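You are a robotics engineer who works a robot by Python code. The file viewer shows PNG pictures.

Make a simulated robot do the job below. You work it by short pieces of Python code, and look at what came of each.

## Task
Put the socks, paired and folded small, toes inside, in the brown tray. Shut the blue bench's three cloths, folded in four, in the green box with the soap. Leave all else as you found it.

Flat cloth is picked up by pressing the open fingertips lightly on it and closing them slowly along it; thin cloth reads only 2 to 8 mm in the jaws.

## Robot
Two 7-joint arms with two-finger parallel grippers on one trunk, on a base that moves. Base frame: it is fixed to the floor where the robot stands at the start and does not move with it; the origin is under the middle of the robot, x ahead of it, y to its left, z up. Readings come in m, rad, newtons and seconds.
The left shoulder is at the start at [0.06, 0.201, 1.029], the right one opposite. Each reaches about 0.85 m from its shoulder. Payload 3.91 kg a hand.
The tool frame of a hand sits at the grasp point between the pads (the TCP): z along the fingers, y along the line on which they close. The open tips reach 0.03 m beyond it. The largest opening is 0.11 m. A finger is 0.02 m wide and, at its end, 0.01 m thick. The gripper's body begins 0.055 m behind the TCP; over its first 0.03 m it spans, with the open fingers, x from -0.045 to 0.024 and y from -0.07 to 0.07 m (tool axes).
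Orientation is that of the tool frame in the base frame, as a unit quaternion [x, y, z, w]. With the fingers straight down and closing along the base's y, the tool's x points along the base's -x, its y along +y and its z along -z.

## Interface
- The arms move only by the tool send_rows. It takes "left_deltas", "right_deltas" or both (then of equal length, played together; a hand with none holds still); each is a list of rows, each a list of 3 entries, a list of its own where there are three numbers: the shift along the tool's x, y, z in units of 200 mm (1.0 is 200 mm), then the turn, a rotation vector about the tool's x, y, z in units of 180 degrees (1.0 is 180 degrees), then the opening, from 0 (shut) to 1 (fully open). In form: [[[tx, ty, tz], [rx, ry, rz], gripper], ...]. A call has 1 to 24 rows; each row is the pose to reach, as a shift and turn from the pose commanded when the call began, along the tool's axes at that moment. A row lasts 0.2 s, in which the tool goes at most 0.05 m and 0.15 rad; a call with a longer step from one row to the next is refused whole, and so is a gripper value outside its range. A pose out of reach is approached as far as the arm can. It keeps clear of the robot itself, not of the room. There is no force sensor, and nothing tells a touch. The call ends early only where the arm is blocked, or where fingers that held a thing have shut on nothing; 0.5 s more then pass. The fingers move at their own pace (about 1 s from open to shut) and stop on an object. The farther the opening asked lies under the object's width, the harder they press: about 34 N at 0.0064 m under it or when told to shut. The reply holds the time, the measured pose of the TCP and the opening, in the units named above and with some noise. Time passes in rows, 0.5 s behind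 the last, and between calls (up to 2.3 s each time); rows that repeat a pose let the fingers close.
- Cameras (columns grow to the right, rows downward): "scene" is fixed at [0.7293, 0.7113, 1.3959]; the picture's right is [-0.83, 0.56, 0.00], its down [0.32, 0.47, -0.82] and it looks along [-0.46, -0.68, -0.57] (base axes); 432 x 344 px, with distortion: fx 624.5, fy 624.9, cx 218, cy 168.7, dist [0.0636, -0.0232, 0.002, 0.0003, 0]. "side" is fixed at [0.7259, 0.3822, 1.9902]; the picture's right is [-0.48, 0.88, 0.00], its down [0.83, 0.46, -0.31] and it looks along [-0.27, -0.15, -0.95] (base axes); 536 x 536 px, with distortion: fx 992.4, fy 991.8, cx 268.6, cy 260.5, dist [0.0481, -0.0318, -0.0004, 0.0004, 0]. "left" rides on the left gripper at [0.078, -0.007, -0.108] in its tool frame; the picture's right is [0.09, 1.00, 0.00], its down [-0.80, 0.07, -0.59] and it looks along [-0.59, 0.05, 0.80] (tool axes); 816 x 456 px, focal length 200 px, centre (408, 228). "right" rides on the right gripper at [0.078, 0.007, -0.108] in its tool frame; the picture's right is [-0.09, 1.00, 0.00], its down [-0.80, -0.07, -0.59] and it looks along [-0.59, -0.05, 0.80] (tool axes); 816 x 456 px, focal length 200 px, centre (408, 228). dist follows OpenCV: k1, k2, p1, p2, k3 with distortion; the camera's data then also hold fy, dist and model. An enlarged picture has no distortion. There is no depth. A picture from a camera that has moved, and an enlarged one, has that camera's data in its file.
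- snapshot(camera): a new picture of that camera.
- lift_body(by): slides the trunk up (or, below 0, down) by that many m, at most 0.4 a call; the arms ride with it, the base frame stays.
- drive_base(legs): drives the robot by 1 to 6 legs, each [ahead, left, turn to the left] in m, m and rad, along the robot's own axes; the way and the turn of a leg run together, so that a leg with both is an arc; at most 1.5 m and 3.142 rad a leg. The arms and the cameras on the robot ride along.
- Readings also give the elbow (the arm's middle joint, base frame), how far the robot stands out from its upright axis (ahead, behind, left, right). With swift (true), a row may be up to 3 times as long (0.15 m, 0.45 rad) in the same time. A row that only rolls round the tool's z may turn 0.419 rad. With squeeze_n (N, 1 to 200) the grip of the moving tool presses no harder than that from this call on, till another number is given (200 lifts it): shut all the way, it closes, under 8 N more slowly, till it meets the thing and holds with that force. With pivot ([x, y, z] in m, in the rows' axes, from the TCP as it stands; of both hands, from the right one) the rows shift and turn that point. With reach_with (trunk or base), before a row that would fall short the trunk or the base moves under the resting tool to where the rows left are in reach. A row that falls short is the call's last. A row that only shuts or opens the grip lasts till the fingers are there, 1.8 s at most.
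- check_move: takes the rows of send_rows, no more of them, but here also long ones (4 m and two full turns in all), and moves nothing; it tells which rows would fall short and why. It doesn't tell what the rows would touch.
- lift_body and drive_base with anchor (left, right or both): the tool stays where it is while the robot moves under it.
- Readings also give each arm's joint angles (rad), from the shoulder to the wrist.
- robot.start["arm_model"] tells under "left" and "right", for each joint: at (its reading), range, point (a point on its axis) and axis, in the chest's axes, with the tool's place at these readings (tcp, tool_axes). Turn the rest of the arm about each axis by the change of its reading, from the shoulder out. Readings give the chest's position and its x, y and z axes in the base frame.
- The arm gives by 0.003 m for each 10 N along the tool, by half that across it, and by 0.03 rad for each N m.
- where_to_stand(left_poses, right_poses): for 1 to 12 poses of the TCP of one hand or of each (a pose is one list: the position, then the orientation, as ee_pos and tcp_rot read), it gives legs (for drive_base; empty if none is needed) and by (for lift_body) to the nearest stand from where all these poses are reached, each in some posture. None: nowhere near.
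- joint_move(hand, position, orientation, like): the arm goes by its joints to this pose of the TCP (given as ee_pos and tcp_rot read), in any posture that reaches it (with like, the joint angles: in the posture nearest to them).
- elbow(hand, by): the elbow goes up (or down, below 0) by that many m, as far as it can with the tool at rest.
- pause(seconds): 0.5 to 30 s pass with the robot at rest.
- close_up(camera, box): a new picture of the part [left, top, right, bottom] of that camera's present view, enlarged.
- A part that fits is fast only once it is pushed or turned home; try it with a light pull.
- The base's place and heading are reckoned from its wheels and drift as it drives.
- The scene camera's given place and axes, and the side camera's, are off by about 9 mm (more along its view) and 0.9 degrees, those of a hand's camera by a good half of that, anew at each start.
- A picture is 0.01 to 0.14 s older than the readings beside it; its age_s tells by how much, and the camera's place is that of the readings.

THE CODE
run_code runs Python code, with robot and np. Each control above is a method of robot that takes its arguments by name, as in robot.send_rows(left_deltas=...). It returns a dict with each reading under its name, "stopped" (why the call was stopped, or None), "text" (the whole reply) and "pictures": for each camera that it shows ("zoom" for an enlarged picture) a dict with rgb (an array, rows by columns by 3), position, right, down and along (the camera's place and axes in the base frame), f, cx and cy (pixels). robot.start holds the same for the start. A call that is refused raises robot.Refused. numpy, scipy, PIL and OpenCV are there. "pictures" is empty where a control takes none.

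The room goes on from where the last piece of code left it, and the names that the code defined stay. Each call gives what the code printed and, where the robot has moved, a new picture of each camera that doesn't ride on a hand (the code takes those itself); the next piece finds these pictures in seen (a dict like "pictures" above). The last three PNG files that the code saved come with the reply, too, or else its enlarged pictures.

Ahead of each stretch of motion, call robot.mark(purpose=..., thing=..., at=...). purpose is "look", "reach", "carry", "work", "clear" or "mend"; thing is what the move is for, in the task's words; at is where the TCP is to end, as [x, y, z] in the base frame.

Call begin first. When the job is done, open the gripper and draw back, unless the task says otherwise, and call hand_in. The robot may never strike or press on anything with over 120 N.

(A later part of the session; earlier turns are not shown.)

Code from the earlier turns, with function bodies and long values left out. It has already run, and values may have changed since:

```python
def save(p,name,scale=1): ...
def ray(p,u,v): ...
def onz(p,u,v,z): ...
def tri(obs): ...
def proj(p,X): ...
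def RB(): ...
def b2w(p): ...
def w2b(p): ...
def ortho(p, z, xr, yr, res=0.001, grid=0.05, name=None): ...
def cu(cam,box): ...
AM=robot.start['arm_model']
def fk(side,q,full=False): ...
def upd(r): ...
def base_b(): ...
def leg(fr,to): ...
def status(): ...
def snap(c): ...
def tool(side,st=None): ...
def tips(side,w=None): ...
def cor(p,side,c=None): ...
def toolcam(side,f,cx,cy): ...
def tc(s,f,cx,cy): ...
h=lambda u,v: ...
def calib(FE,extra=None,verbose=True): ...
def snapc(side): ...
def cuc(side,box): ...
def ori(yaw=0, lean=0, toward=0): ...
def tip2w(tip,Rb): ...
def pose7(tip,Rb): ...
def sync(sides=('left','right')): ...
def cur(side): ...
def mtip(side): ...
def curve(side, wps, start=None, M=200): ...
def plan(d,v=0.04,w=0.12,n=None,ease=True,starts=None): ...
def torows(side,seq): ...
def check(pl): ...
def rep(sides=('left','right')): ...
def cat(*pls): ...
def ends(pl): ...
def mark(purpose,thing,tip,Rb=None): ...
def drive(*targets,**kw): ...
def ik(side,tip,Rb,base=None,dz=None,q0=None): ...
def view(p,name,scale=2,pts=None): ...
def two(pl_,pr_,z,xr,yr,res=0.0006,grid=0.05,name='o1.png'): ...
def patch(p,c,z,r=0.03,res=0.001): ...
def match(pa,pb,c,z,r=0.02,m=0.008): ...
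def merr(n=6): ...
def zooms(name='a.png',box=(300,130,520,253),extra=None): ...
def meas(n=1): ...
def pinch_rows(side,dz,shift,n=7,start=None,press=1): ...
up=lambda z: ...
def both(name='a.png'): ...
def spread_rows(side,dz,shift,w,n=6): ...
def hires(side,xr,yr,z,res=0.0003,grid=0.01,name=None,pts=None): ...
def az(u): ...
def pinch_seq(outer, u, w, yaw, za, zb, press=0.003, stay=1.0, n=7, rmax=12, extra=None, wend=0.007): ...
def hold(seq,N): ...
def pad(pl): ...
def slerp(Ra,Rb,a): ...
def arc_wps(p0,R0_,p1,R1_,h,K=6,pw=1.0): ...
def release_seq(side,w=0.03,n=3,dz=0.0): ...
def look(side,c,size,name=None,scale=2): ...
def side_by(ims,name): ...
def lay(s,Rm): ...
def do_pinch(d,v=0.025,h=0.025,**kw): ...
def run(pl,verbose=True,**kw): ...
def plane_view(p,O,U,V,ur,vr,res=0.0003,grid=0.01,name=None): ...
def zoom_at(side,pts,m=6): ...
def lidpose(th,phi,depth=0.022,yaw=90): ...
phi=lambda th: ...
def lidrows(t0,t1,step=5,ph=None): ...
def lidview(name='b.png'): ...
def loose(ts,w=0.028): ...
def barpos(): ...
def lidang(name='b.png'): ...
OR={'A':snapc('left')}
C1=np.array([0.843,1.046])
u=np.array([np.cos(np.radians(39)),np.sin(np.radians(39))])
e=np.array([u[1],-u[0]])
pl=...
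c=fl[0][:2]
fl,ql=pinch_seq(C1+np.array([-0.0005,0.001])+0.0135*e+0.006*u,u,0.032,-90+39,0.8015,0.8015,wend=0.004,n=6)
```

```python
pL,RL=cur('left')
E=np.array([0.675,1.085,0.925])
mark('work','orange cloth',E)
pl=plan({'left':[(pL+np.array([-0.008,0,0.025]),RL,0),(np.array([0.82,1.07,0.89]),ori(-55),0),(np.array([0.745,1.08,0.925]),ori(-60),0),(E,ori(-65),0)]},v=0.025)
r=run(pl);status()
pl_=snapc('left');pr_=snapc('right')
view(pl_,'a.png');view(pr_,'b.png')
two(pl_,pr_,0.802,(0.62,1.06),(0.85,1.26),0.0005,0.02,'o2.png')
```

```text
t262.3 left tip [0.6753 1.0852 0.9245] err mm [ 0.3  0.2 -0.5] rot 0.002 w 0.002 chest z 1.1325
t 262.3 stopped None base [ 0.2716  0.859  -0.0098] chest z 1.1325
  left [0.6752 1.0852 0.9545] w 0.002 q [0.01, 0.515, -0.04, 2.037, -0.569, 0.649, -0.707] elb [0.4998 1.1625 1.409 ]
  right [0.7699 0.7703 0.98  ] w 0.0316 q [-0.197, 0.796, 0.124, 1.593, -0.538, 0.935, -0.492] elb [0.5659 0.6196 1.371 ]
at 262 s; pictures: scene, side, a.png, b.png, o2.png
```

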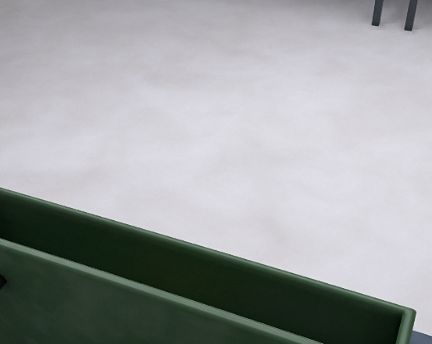

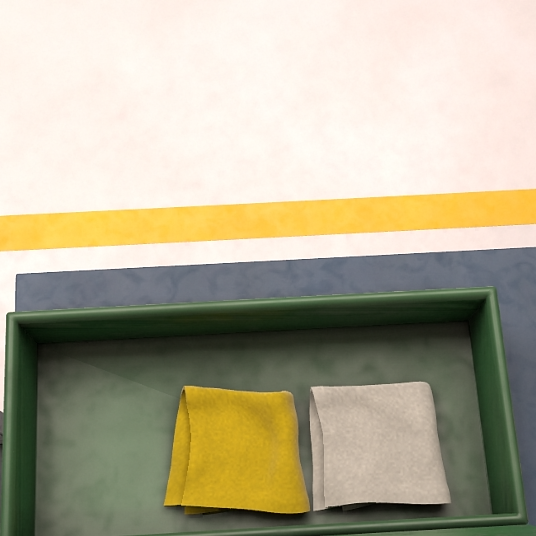

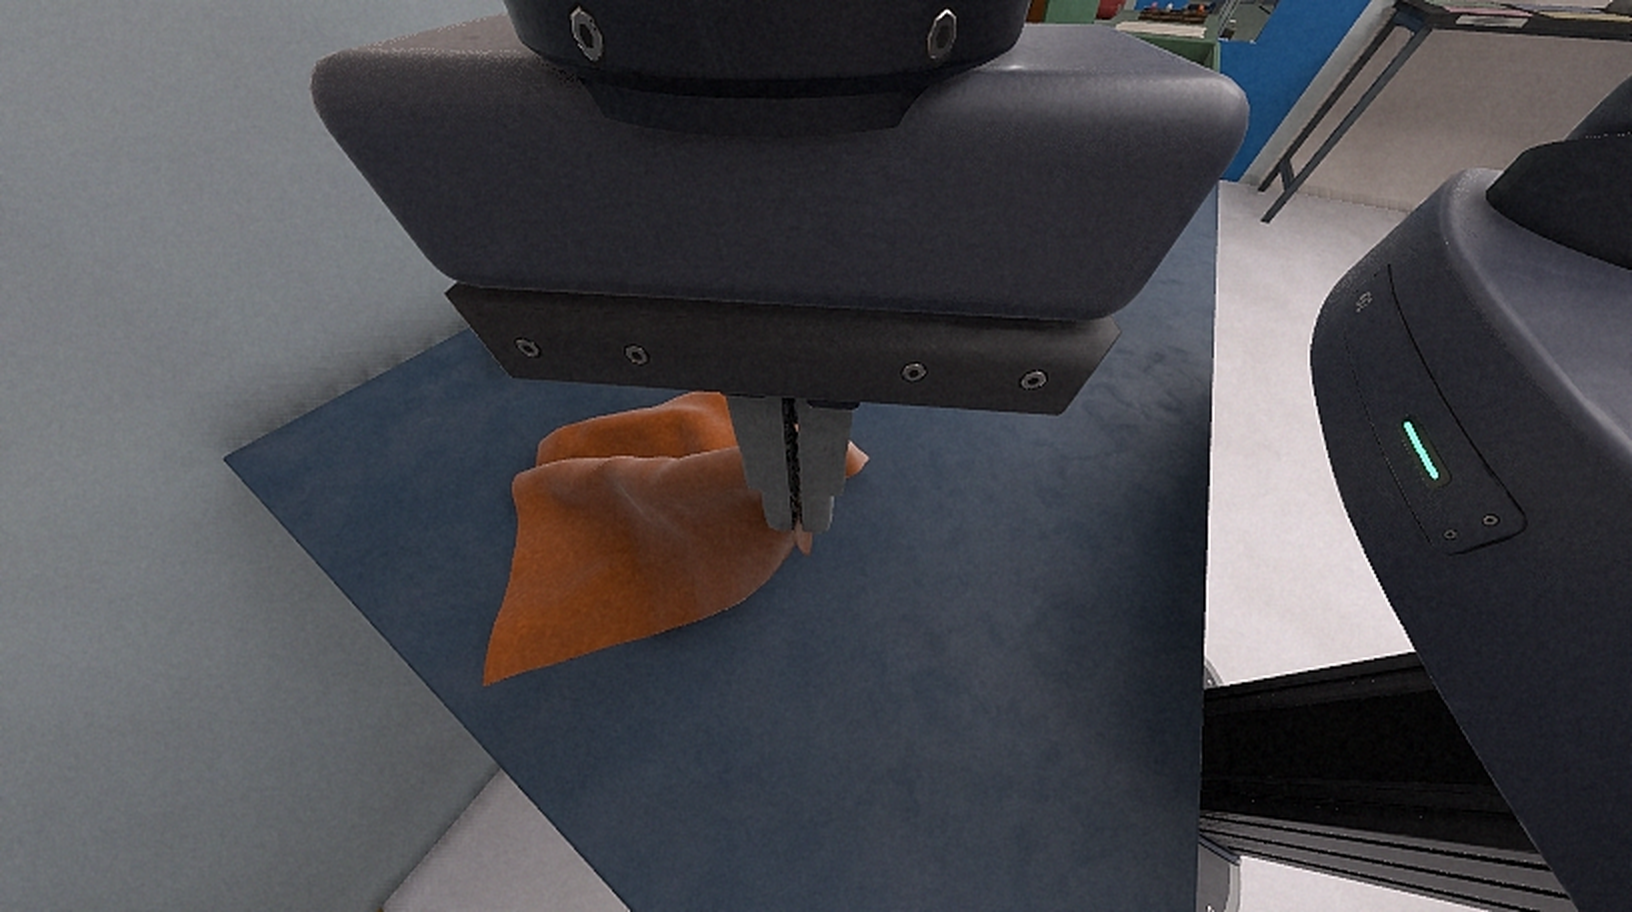

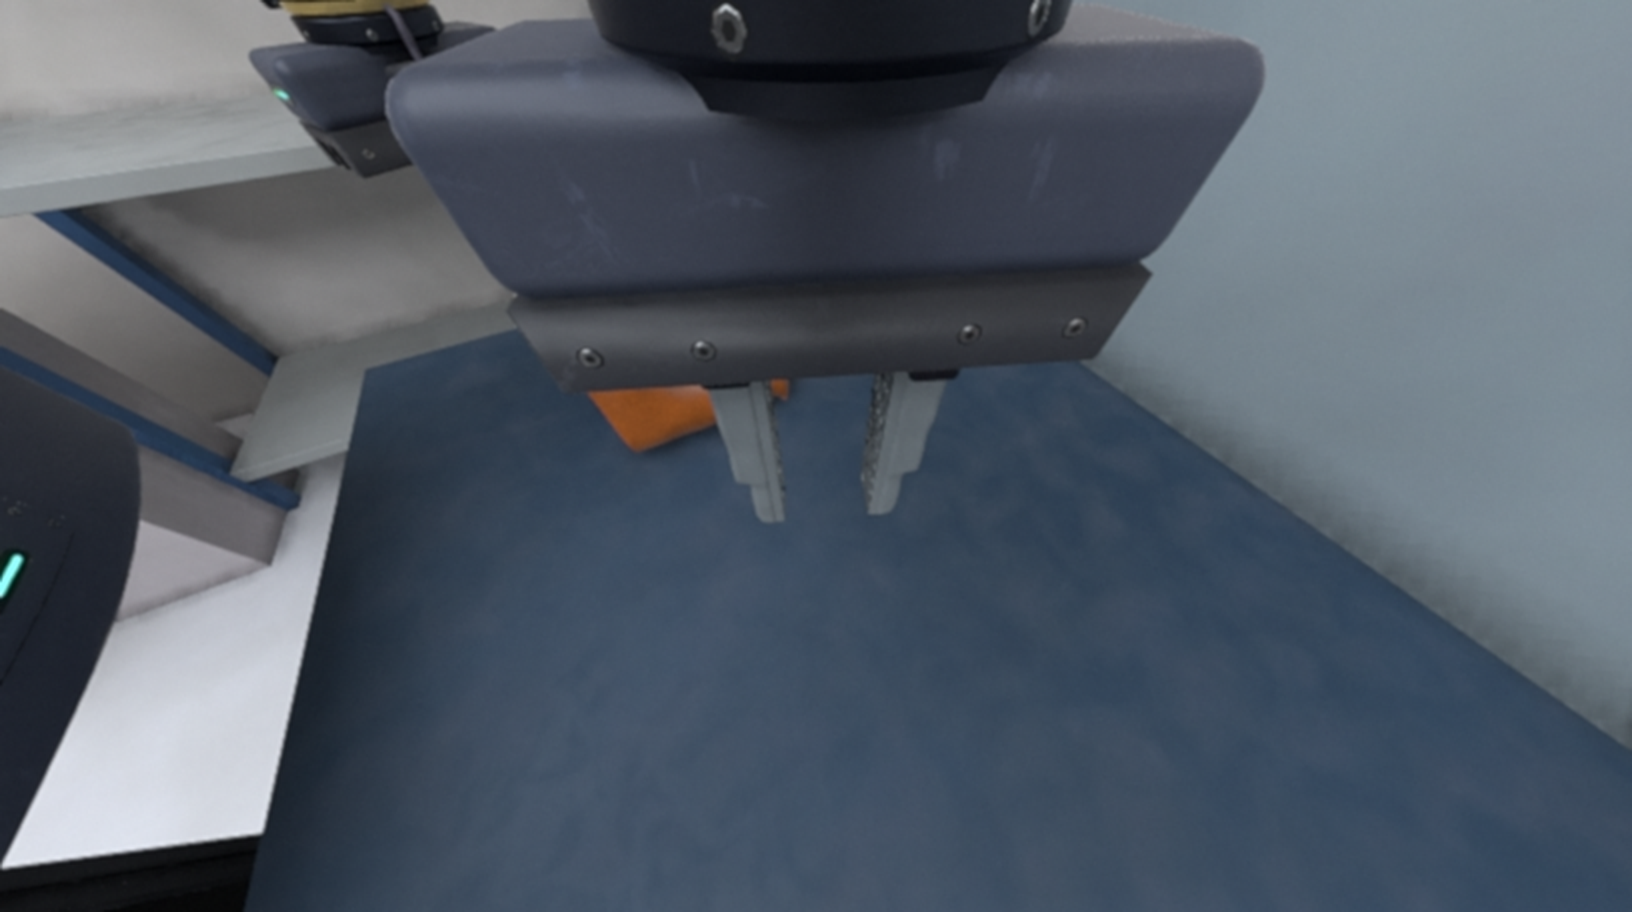

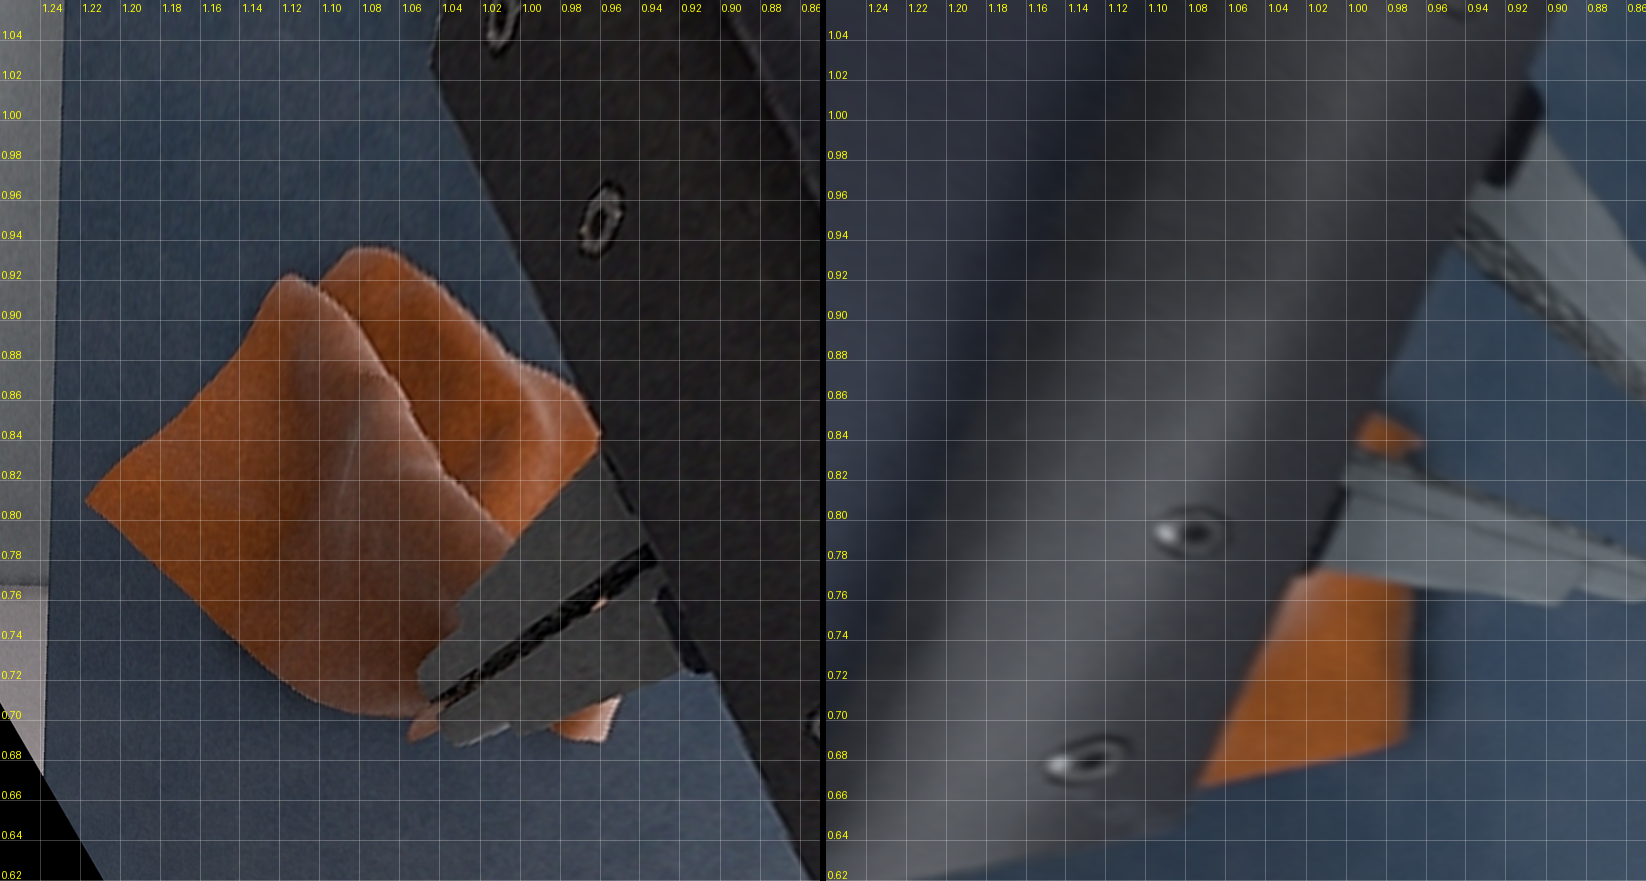

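```python
_,a=look('right',(0.72,1.0,0.81),0.25,'b.png')
_,a=look('left',(0.80,1.08,0.81),0.5,'a.png')
_,a=look('left',(0.72,0.98,0.81),0.2,'c.png')
```

```text
at 262 s; pictures: b.png, a.png, c.png
```

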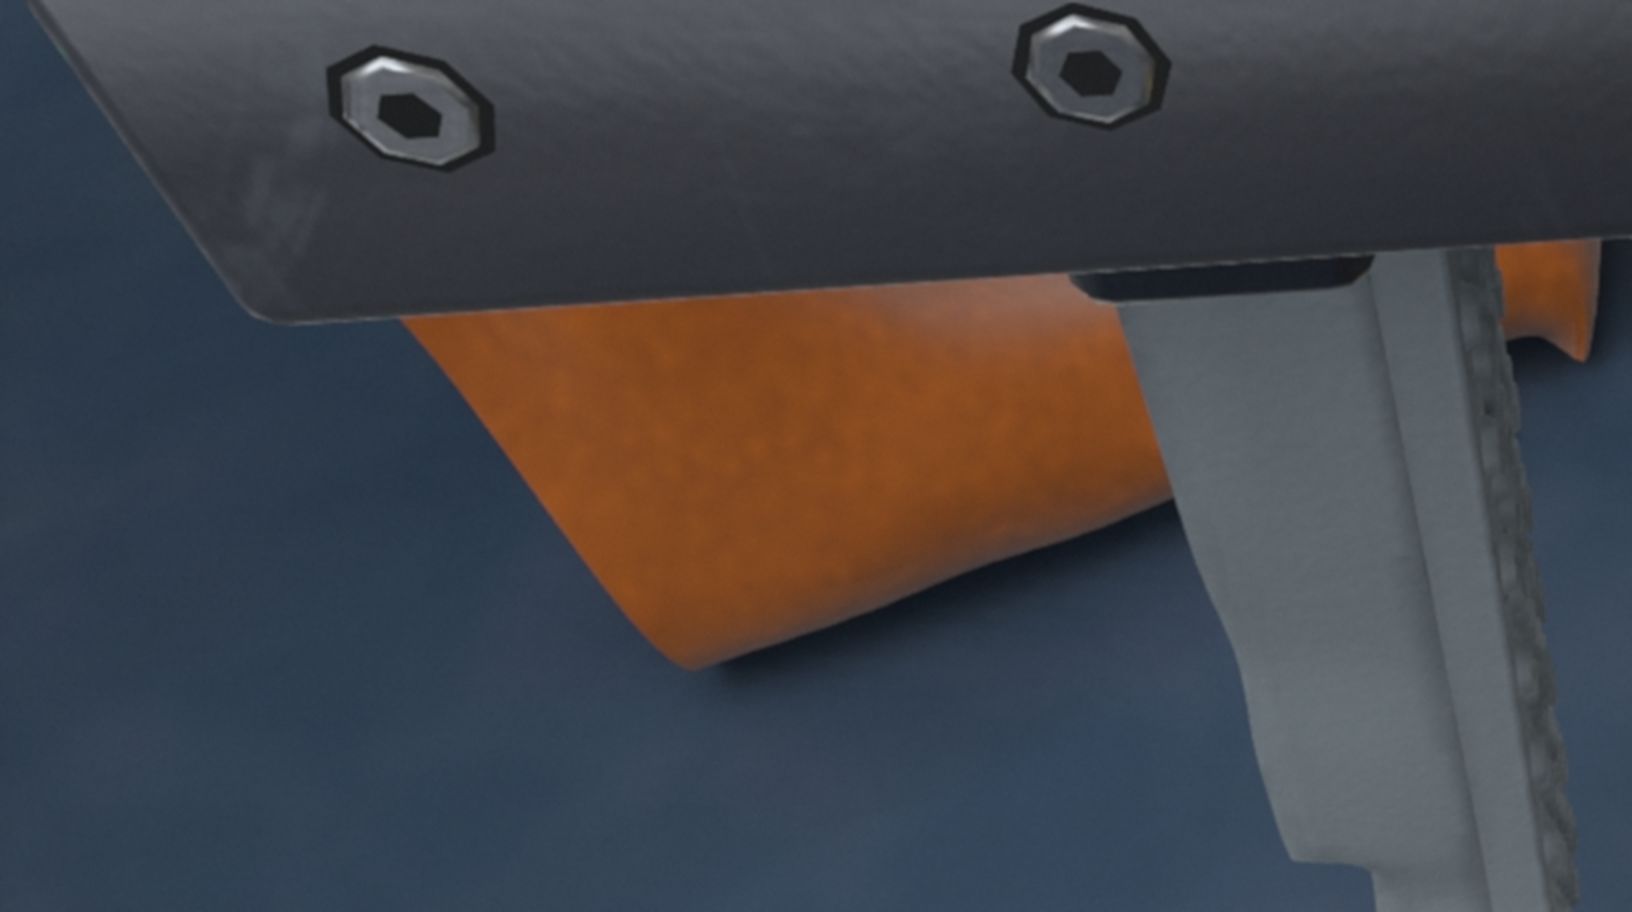

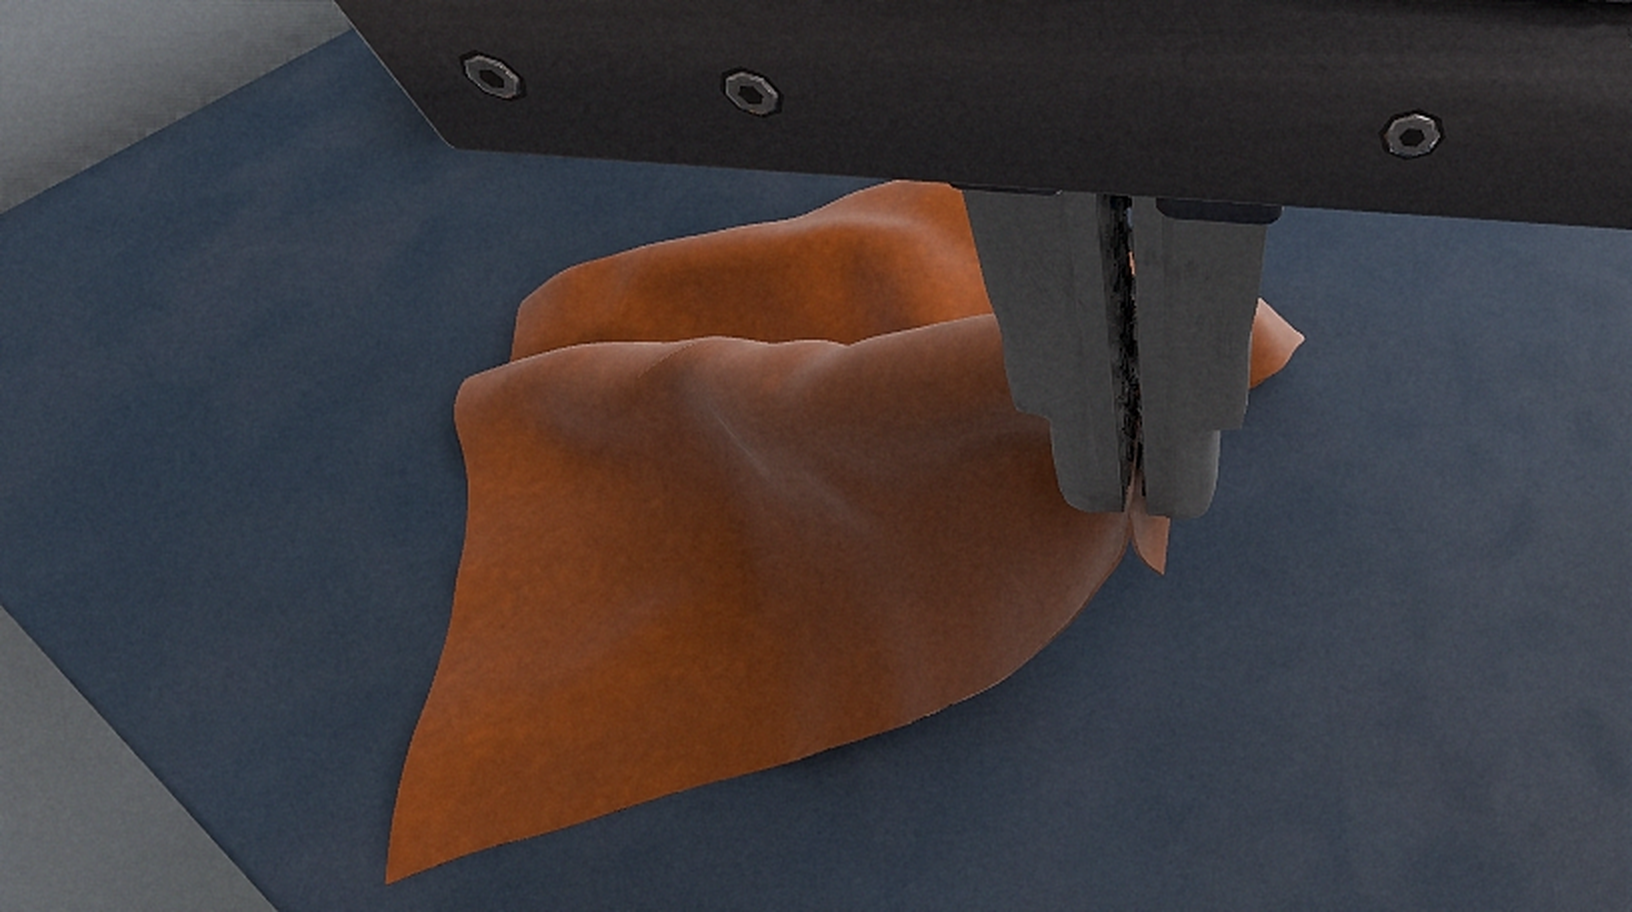

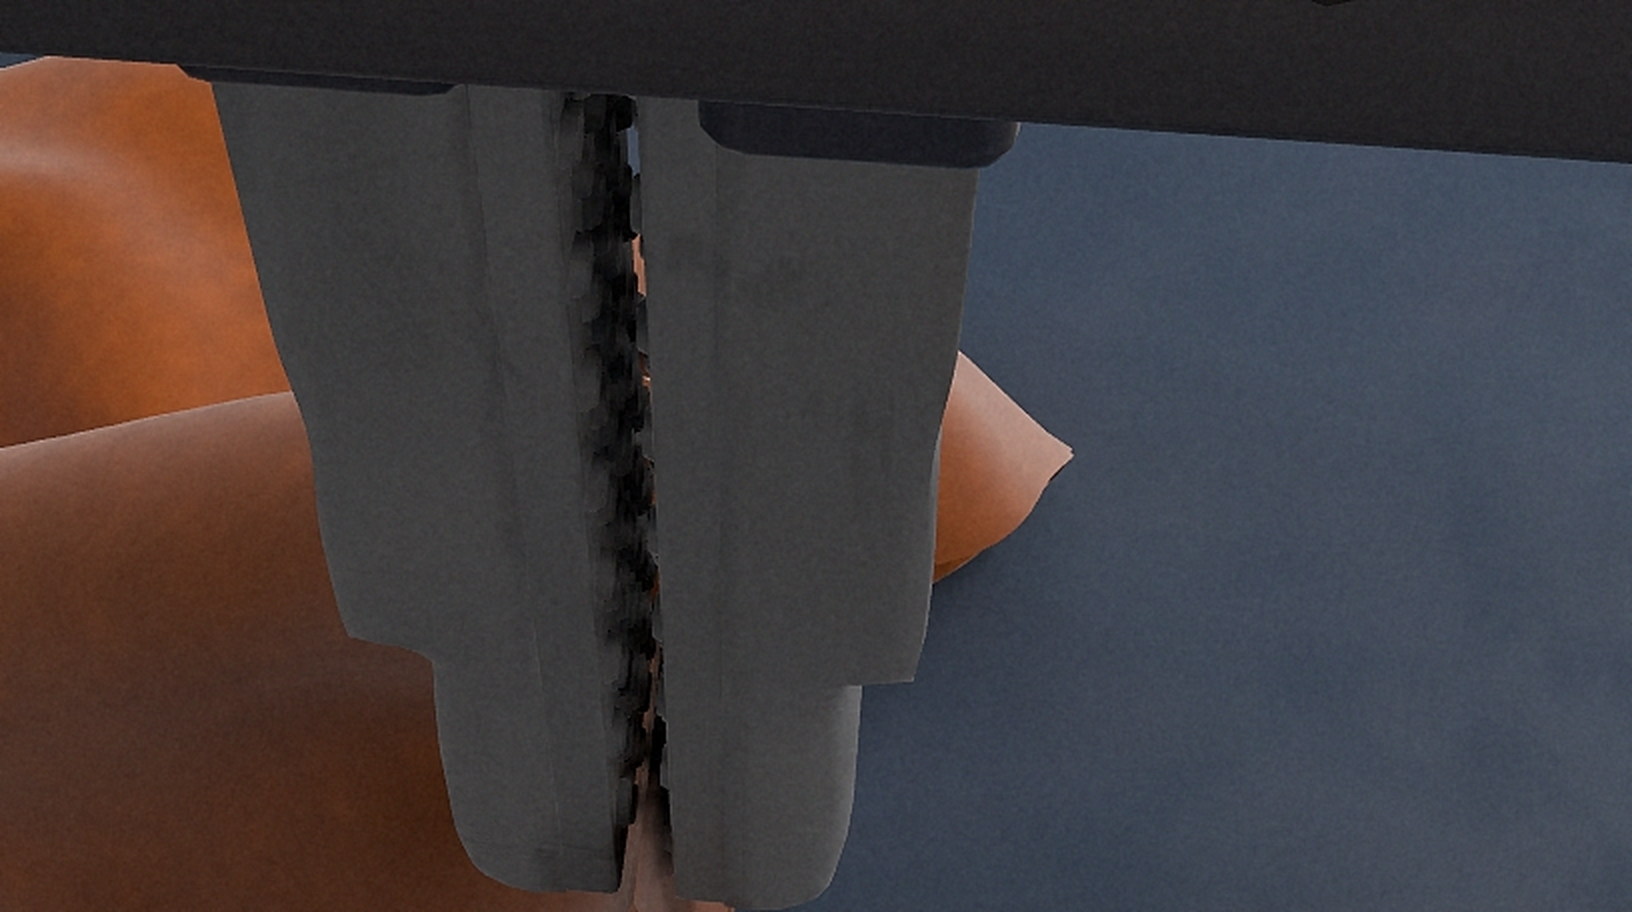

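```python
E=np.array([0.608,0.865,0.809])
mark('work','orange cloth',E)
pl=plan({'left':[(np.array([0.668,1.01,0.905]),ori(-56),0),(np.array([0.648,0.935,0.86]),ori(-47),0),(np.array([0.622,0.885,0.823]),ori(-41),0),(E,ori(-40),0)]},v=0.025)
r=run(pl);status()
pl_=snapc('left');pr_=snapc('right')
view(pl_,'a.png');view(pr_,'b.png')
two(pl_,pr_,0.802,(0.52,0.96),(0.75,1.20),0.00055,0.02,'o2.png')
```

```text
t265.6 left tip [0.6094 0.8645 0.8088] err mm [ 1.4 -0.5 -0.2] rot 0.0069 w 0.002 chest z 1.1326
t 265.6 stopped None base [ 0.2716  0.859  -0.0098] chest z 1.1326
  left [0.6092 0.8646 0.8388] w 0.002 q [-0.695, 1.087, -0.211, 2.018, -0.433, 0.257, 0.311] elb [0.5619 0.933  1.346 ]
  right [0.7699 0.7695 0.9798] w 0.0316 q [-0.197, 0.796, 0.124, 1.593, -0.538, 0.935, -0.492] elb [0.5659 0.6196 1.371 ]
at 266 s; pictures: scene, side, a.png, b.png, o2.png
```

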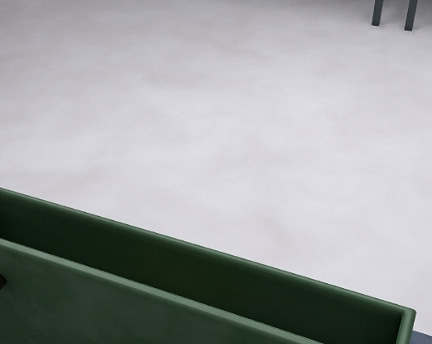

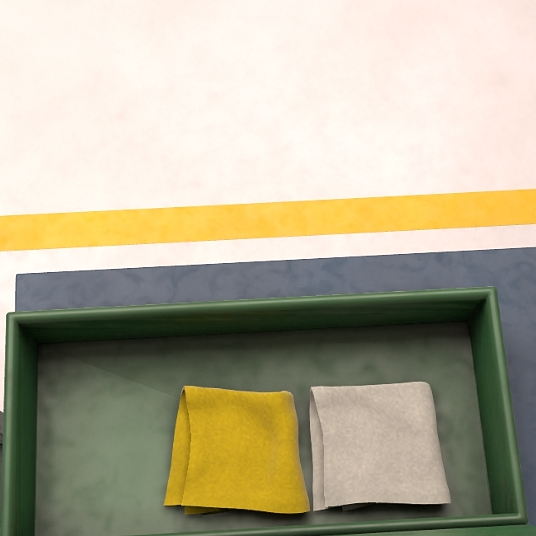

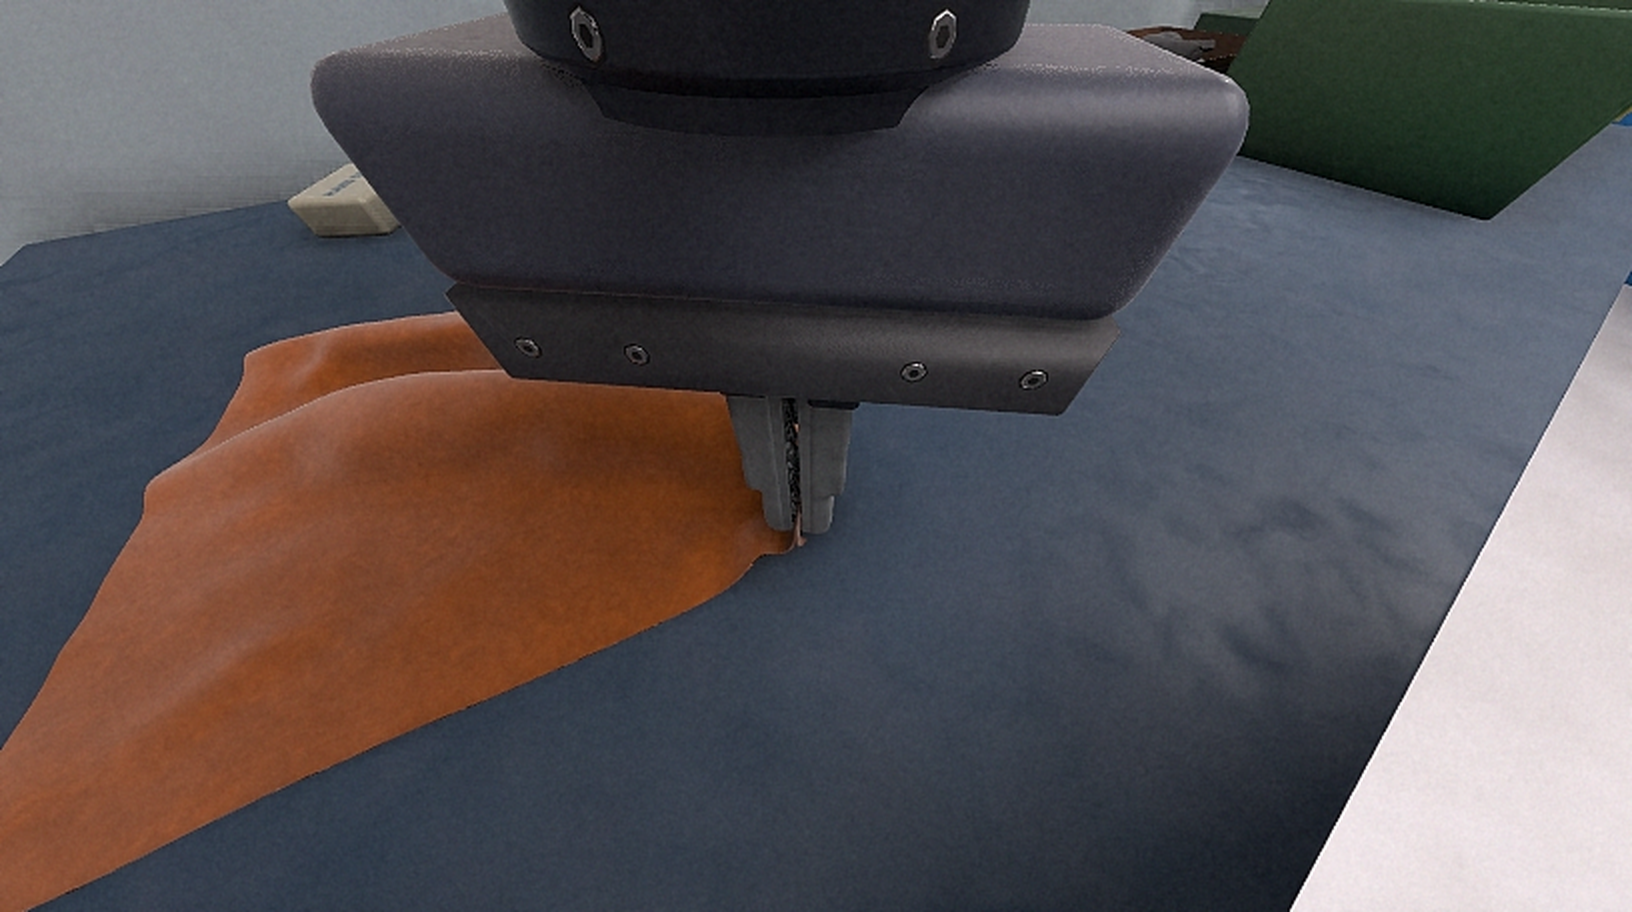

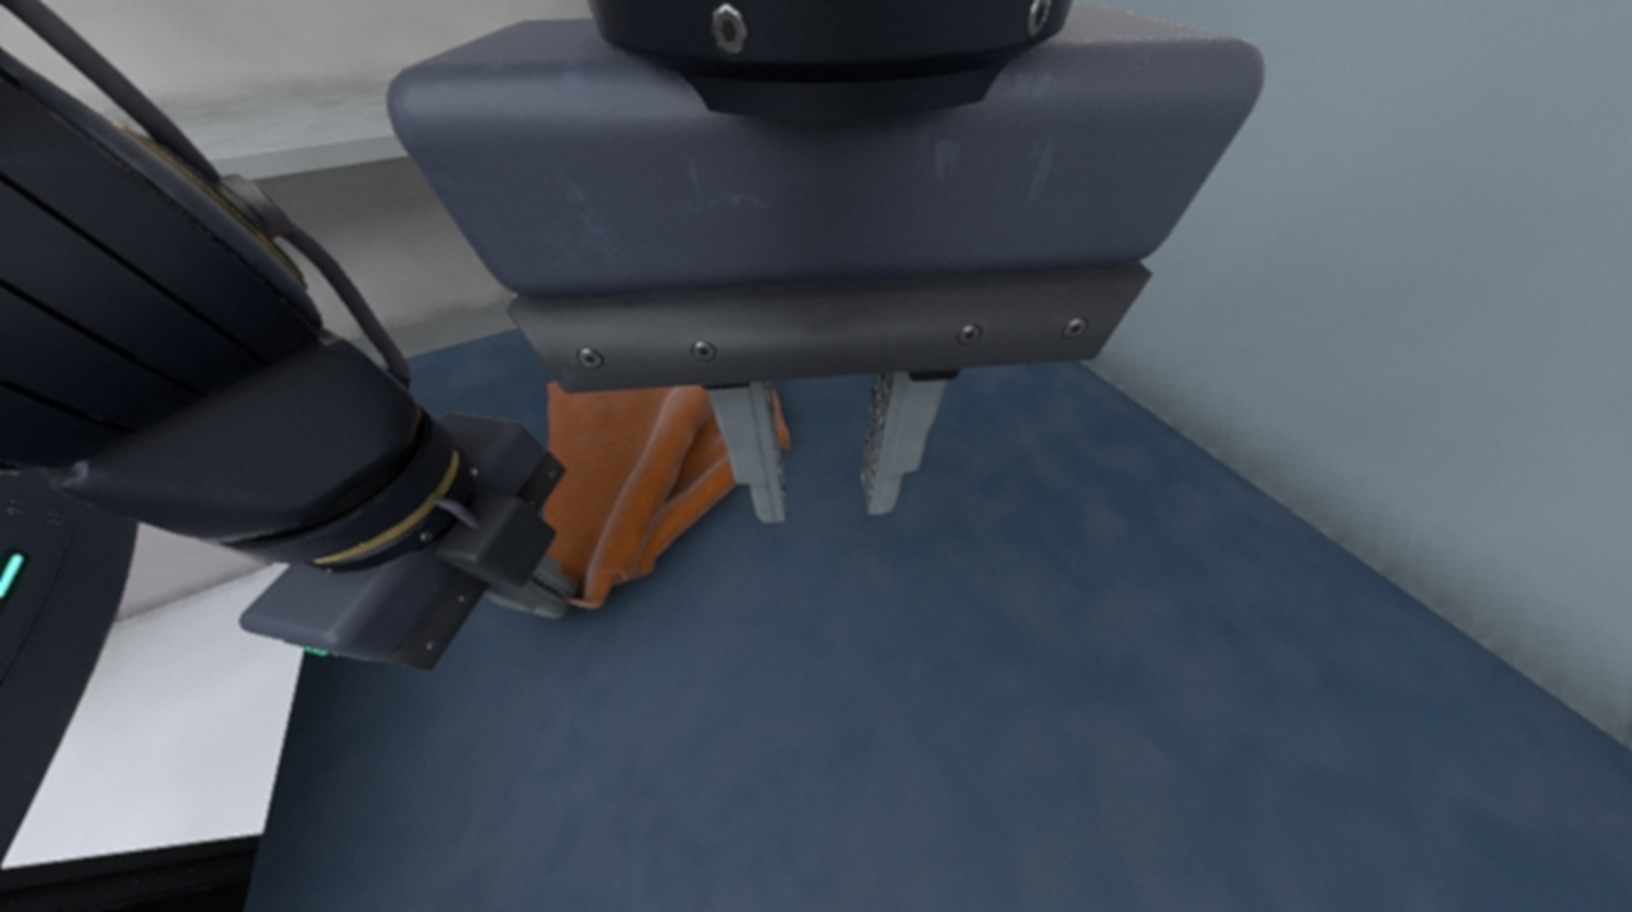

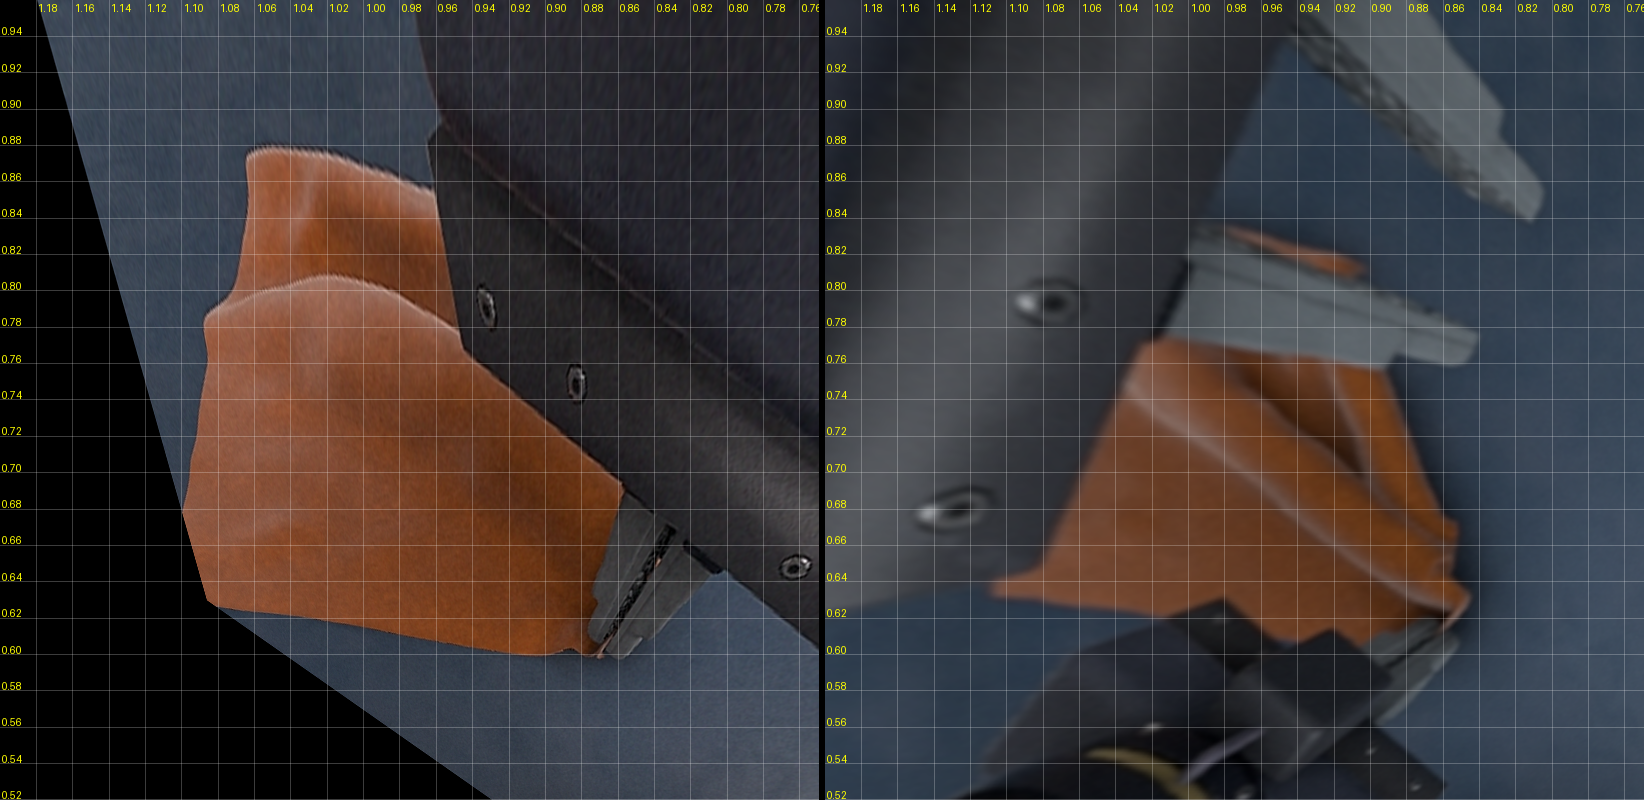

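```python
_,a=look('right',(0.64,0.88,0.81),0.22,'b.png')
_,a=look('left',(0.615,0.875,0.805),0.12,'a.png')
```

```text
at 266 s; pictures: b.png, a.png
```

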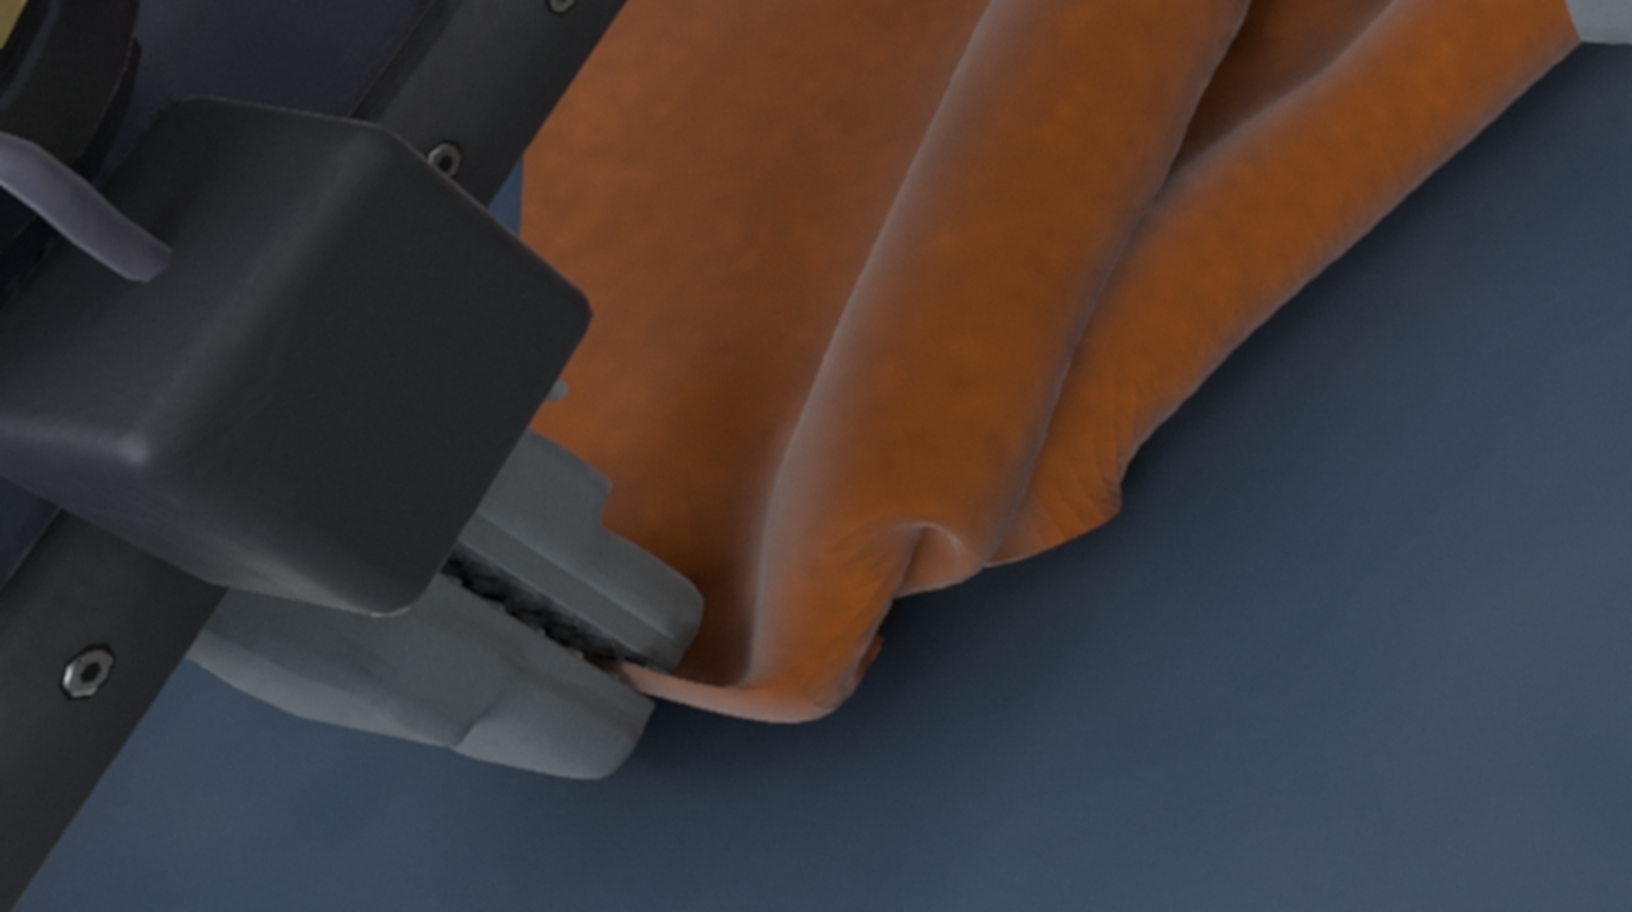

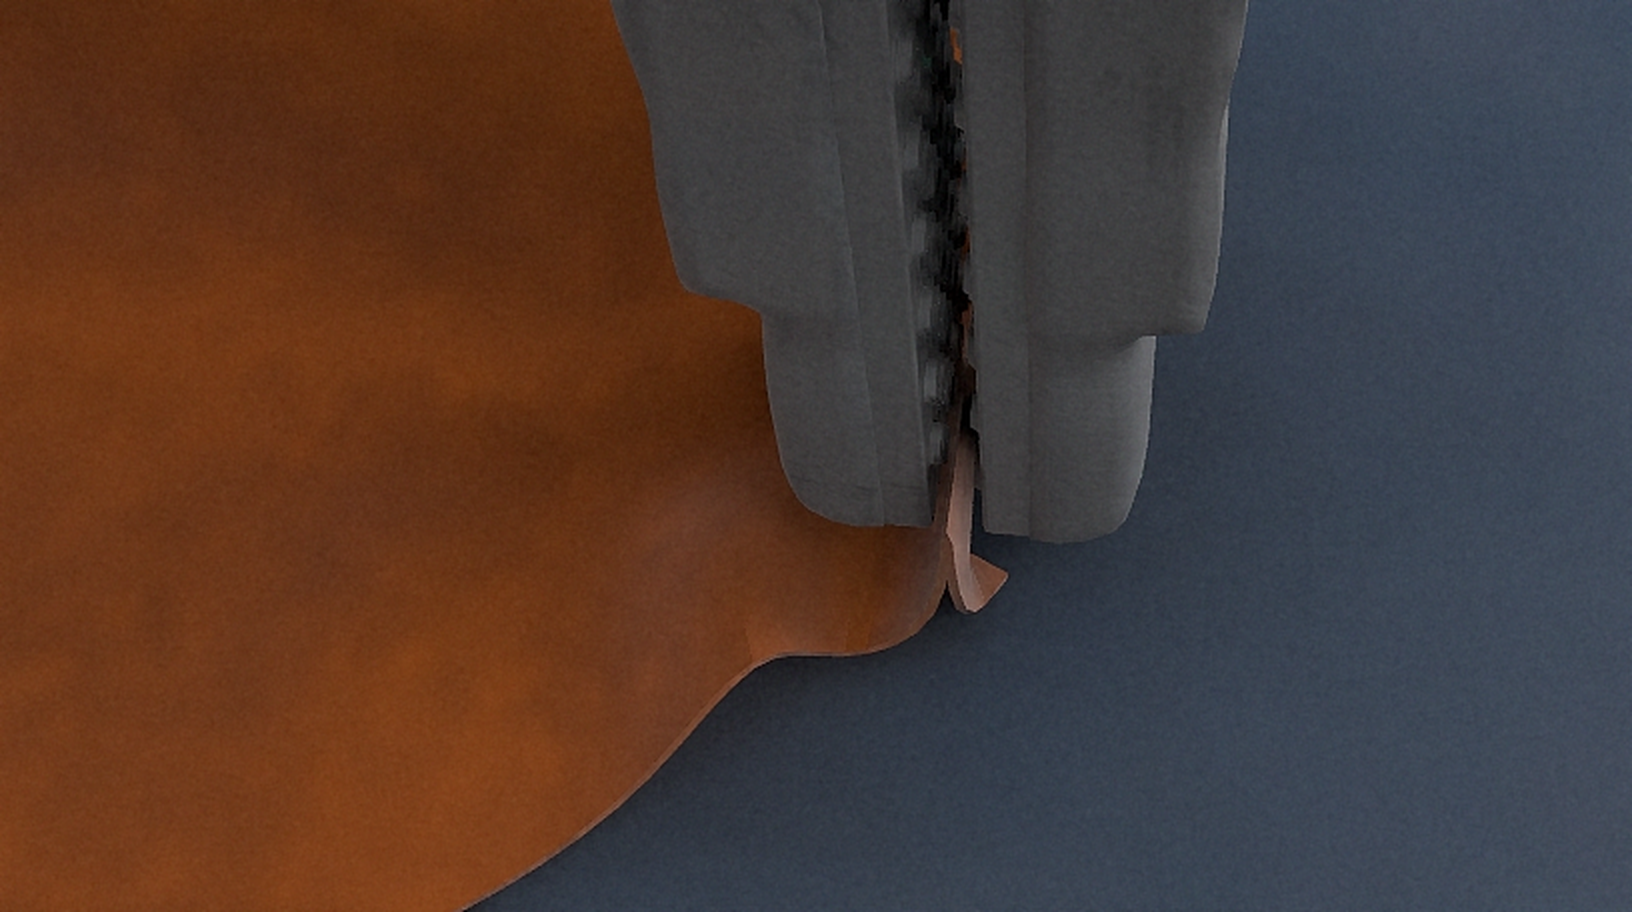

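```python
TL=np.array([0.745,1.01,1.235])
pl=plan({'left':[(np.array([0.625,0.885,0.86]),ori(-45),0),(np.array([0.69,0.96,1.02]),ori(-68),0),(TL,ori(-90),0)],
         'right':[(np.array([0.775,0.755,0.96]),ori(72,15,90),0.034),(np.array([0.765,0.765,0.97]),ori(84,48,90),0.04),(np.array([0.745,0.80,0.975]),ori(90,78,90),0.045)]},v=0.035,w=0.12)
check(pl)
q=None
for p,Rb,g in pl['right'][::3]+[pl['right'][-1]]:
    q,e1,e2=ik('right',p,Rb,q0=q);print(p,np.round(q,2),round(e1,4),round(e2,3))
q=None
for p,Rb,g in pl['left'][::4]+[pl['left'][-1]]:
    q,e1,e2=ik('left',p,Rb,q0=q);print(p,np.round(q,2),round(e1,4),round(e2,3))
```

```text
check 16 rows: every row is in reach
[0.7716 0.7657 0.9524] [-0.13  0.78  0.16  1.59 -0.51  0.92 -0.57] 0.0 0.0
[0.7744 0.7555 0.9626] [ 0.21  0.75  0.4   1.63 -0.33  0.83 -0.99] 0.0 0.0
[0.7685 0.7612 0.9682] [ 0.53  0.82  0.65  1.65 -0.18  0.8  -1.34] 0.0 0.0
[0.7611 0.7704 0.9717] [ 0.74  0.98  0.83  1.65 -0.08  0.82 -1.59] 0.0 0.0
[0.7522 0.7862 0.9742] [ 0.87  1.15  0.95  1.66 -0.02  0.83 -1.76] 0.0 0.0
[0.745 0.8   0.975] [ 0.92  1.28  1.    1.65  0.01  0.85 -1.87] 0.0 0.0
[0.745 0.8   0.975] [ 0.92  1.28  1.    1.65  0.01  0.85 -1.87] 0.0 0.0
[0.6109 0.8684 0.8183] [-0.67  1.06 -0.19  2.01 -0.44  0.3   0.29] 0.0 0.0
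[0.6476 0.9119 0.9148] [-0.51  0.74 -0.09  2.01 -0.46  0.6  -0.09] 0.0 0.0
[0.6955 0.9655 1.0376] [-0.36  0.47 -0.01  1.81 -0.38  1.02 -0.63] 0.0 0.0
[0.7305 0.9988 1.1659] [-0.32  0.38  0.04  1.46 -0.34  1.44 -1.01] 0.0 0.0
[0.745 1.01  1.235] [-0.33  0.4   0.07  1.21 -0.35  1.67 -1.18] 0.0 0.0
at 266 s; pictures: scene, side
```

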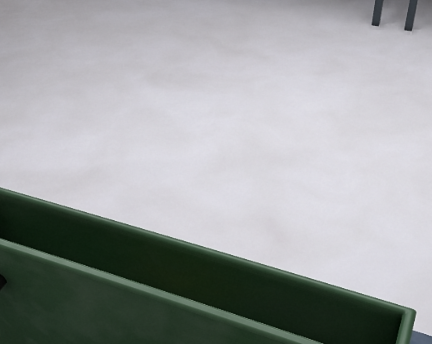

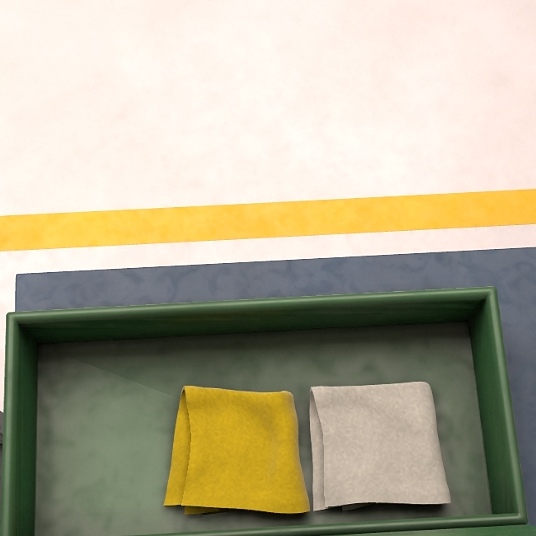

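```python
mark('work','orange cloth',TL)
r=run(pl);status()
pl_=snapc('left');pr_=snapc('right')
view(pl_,'a.png');view(pr_,'b.png')
```

```text
t269.8 left tip [0.7452 1.0092 1.2348] err mm [ 0.2 -0.8 -0.2] rot 0.0041 w 0.002 chest z 1.1326
 t269.8 right tip [0.7452 0.8    0.9747] err mm [ 0.2  0.  -0.3] rot 0.0039 w 0.0436 chest z 1.1326
t 269.8 stopped None base [ 0.2716  0.859  -0.0098] chest z 1.1326
  left [0.7453 1.0092 1.2648] w 0.002 q [-0.264, 0.394, 0.168, 1.216, -0.387, 1.677, -1.152] elb [0.4582 1.1354 1.437 ]
  right [0.7452 0.7707 0.9809] w 0.0436 q [0.909, 1.255, 0.967, 1.672, 0.063, 0.84, -1.909] elb [0.5253 0.3821 1.144 ]
at 270 s; pictures: scene, side, a.png, b.png
```

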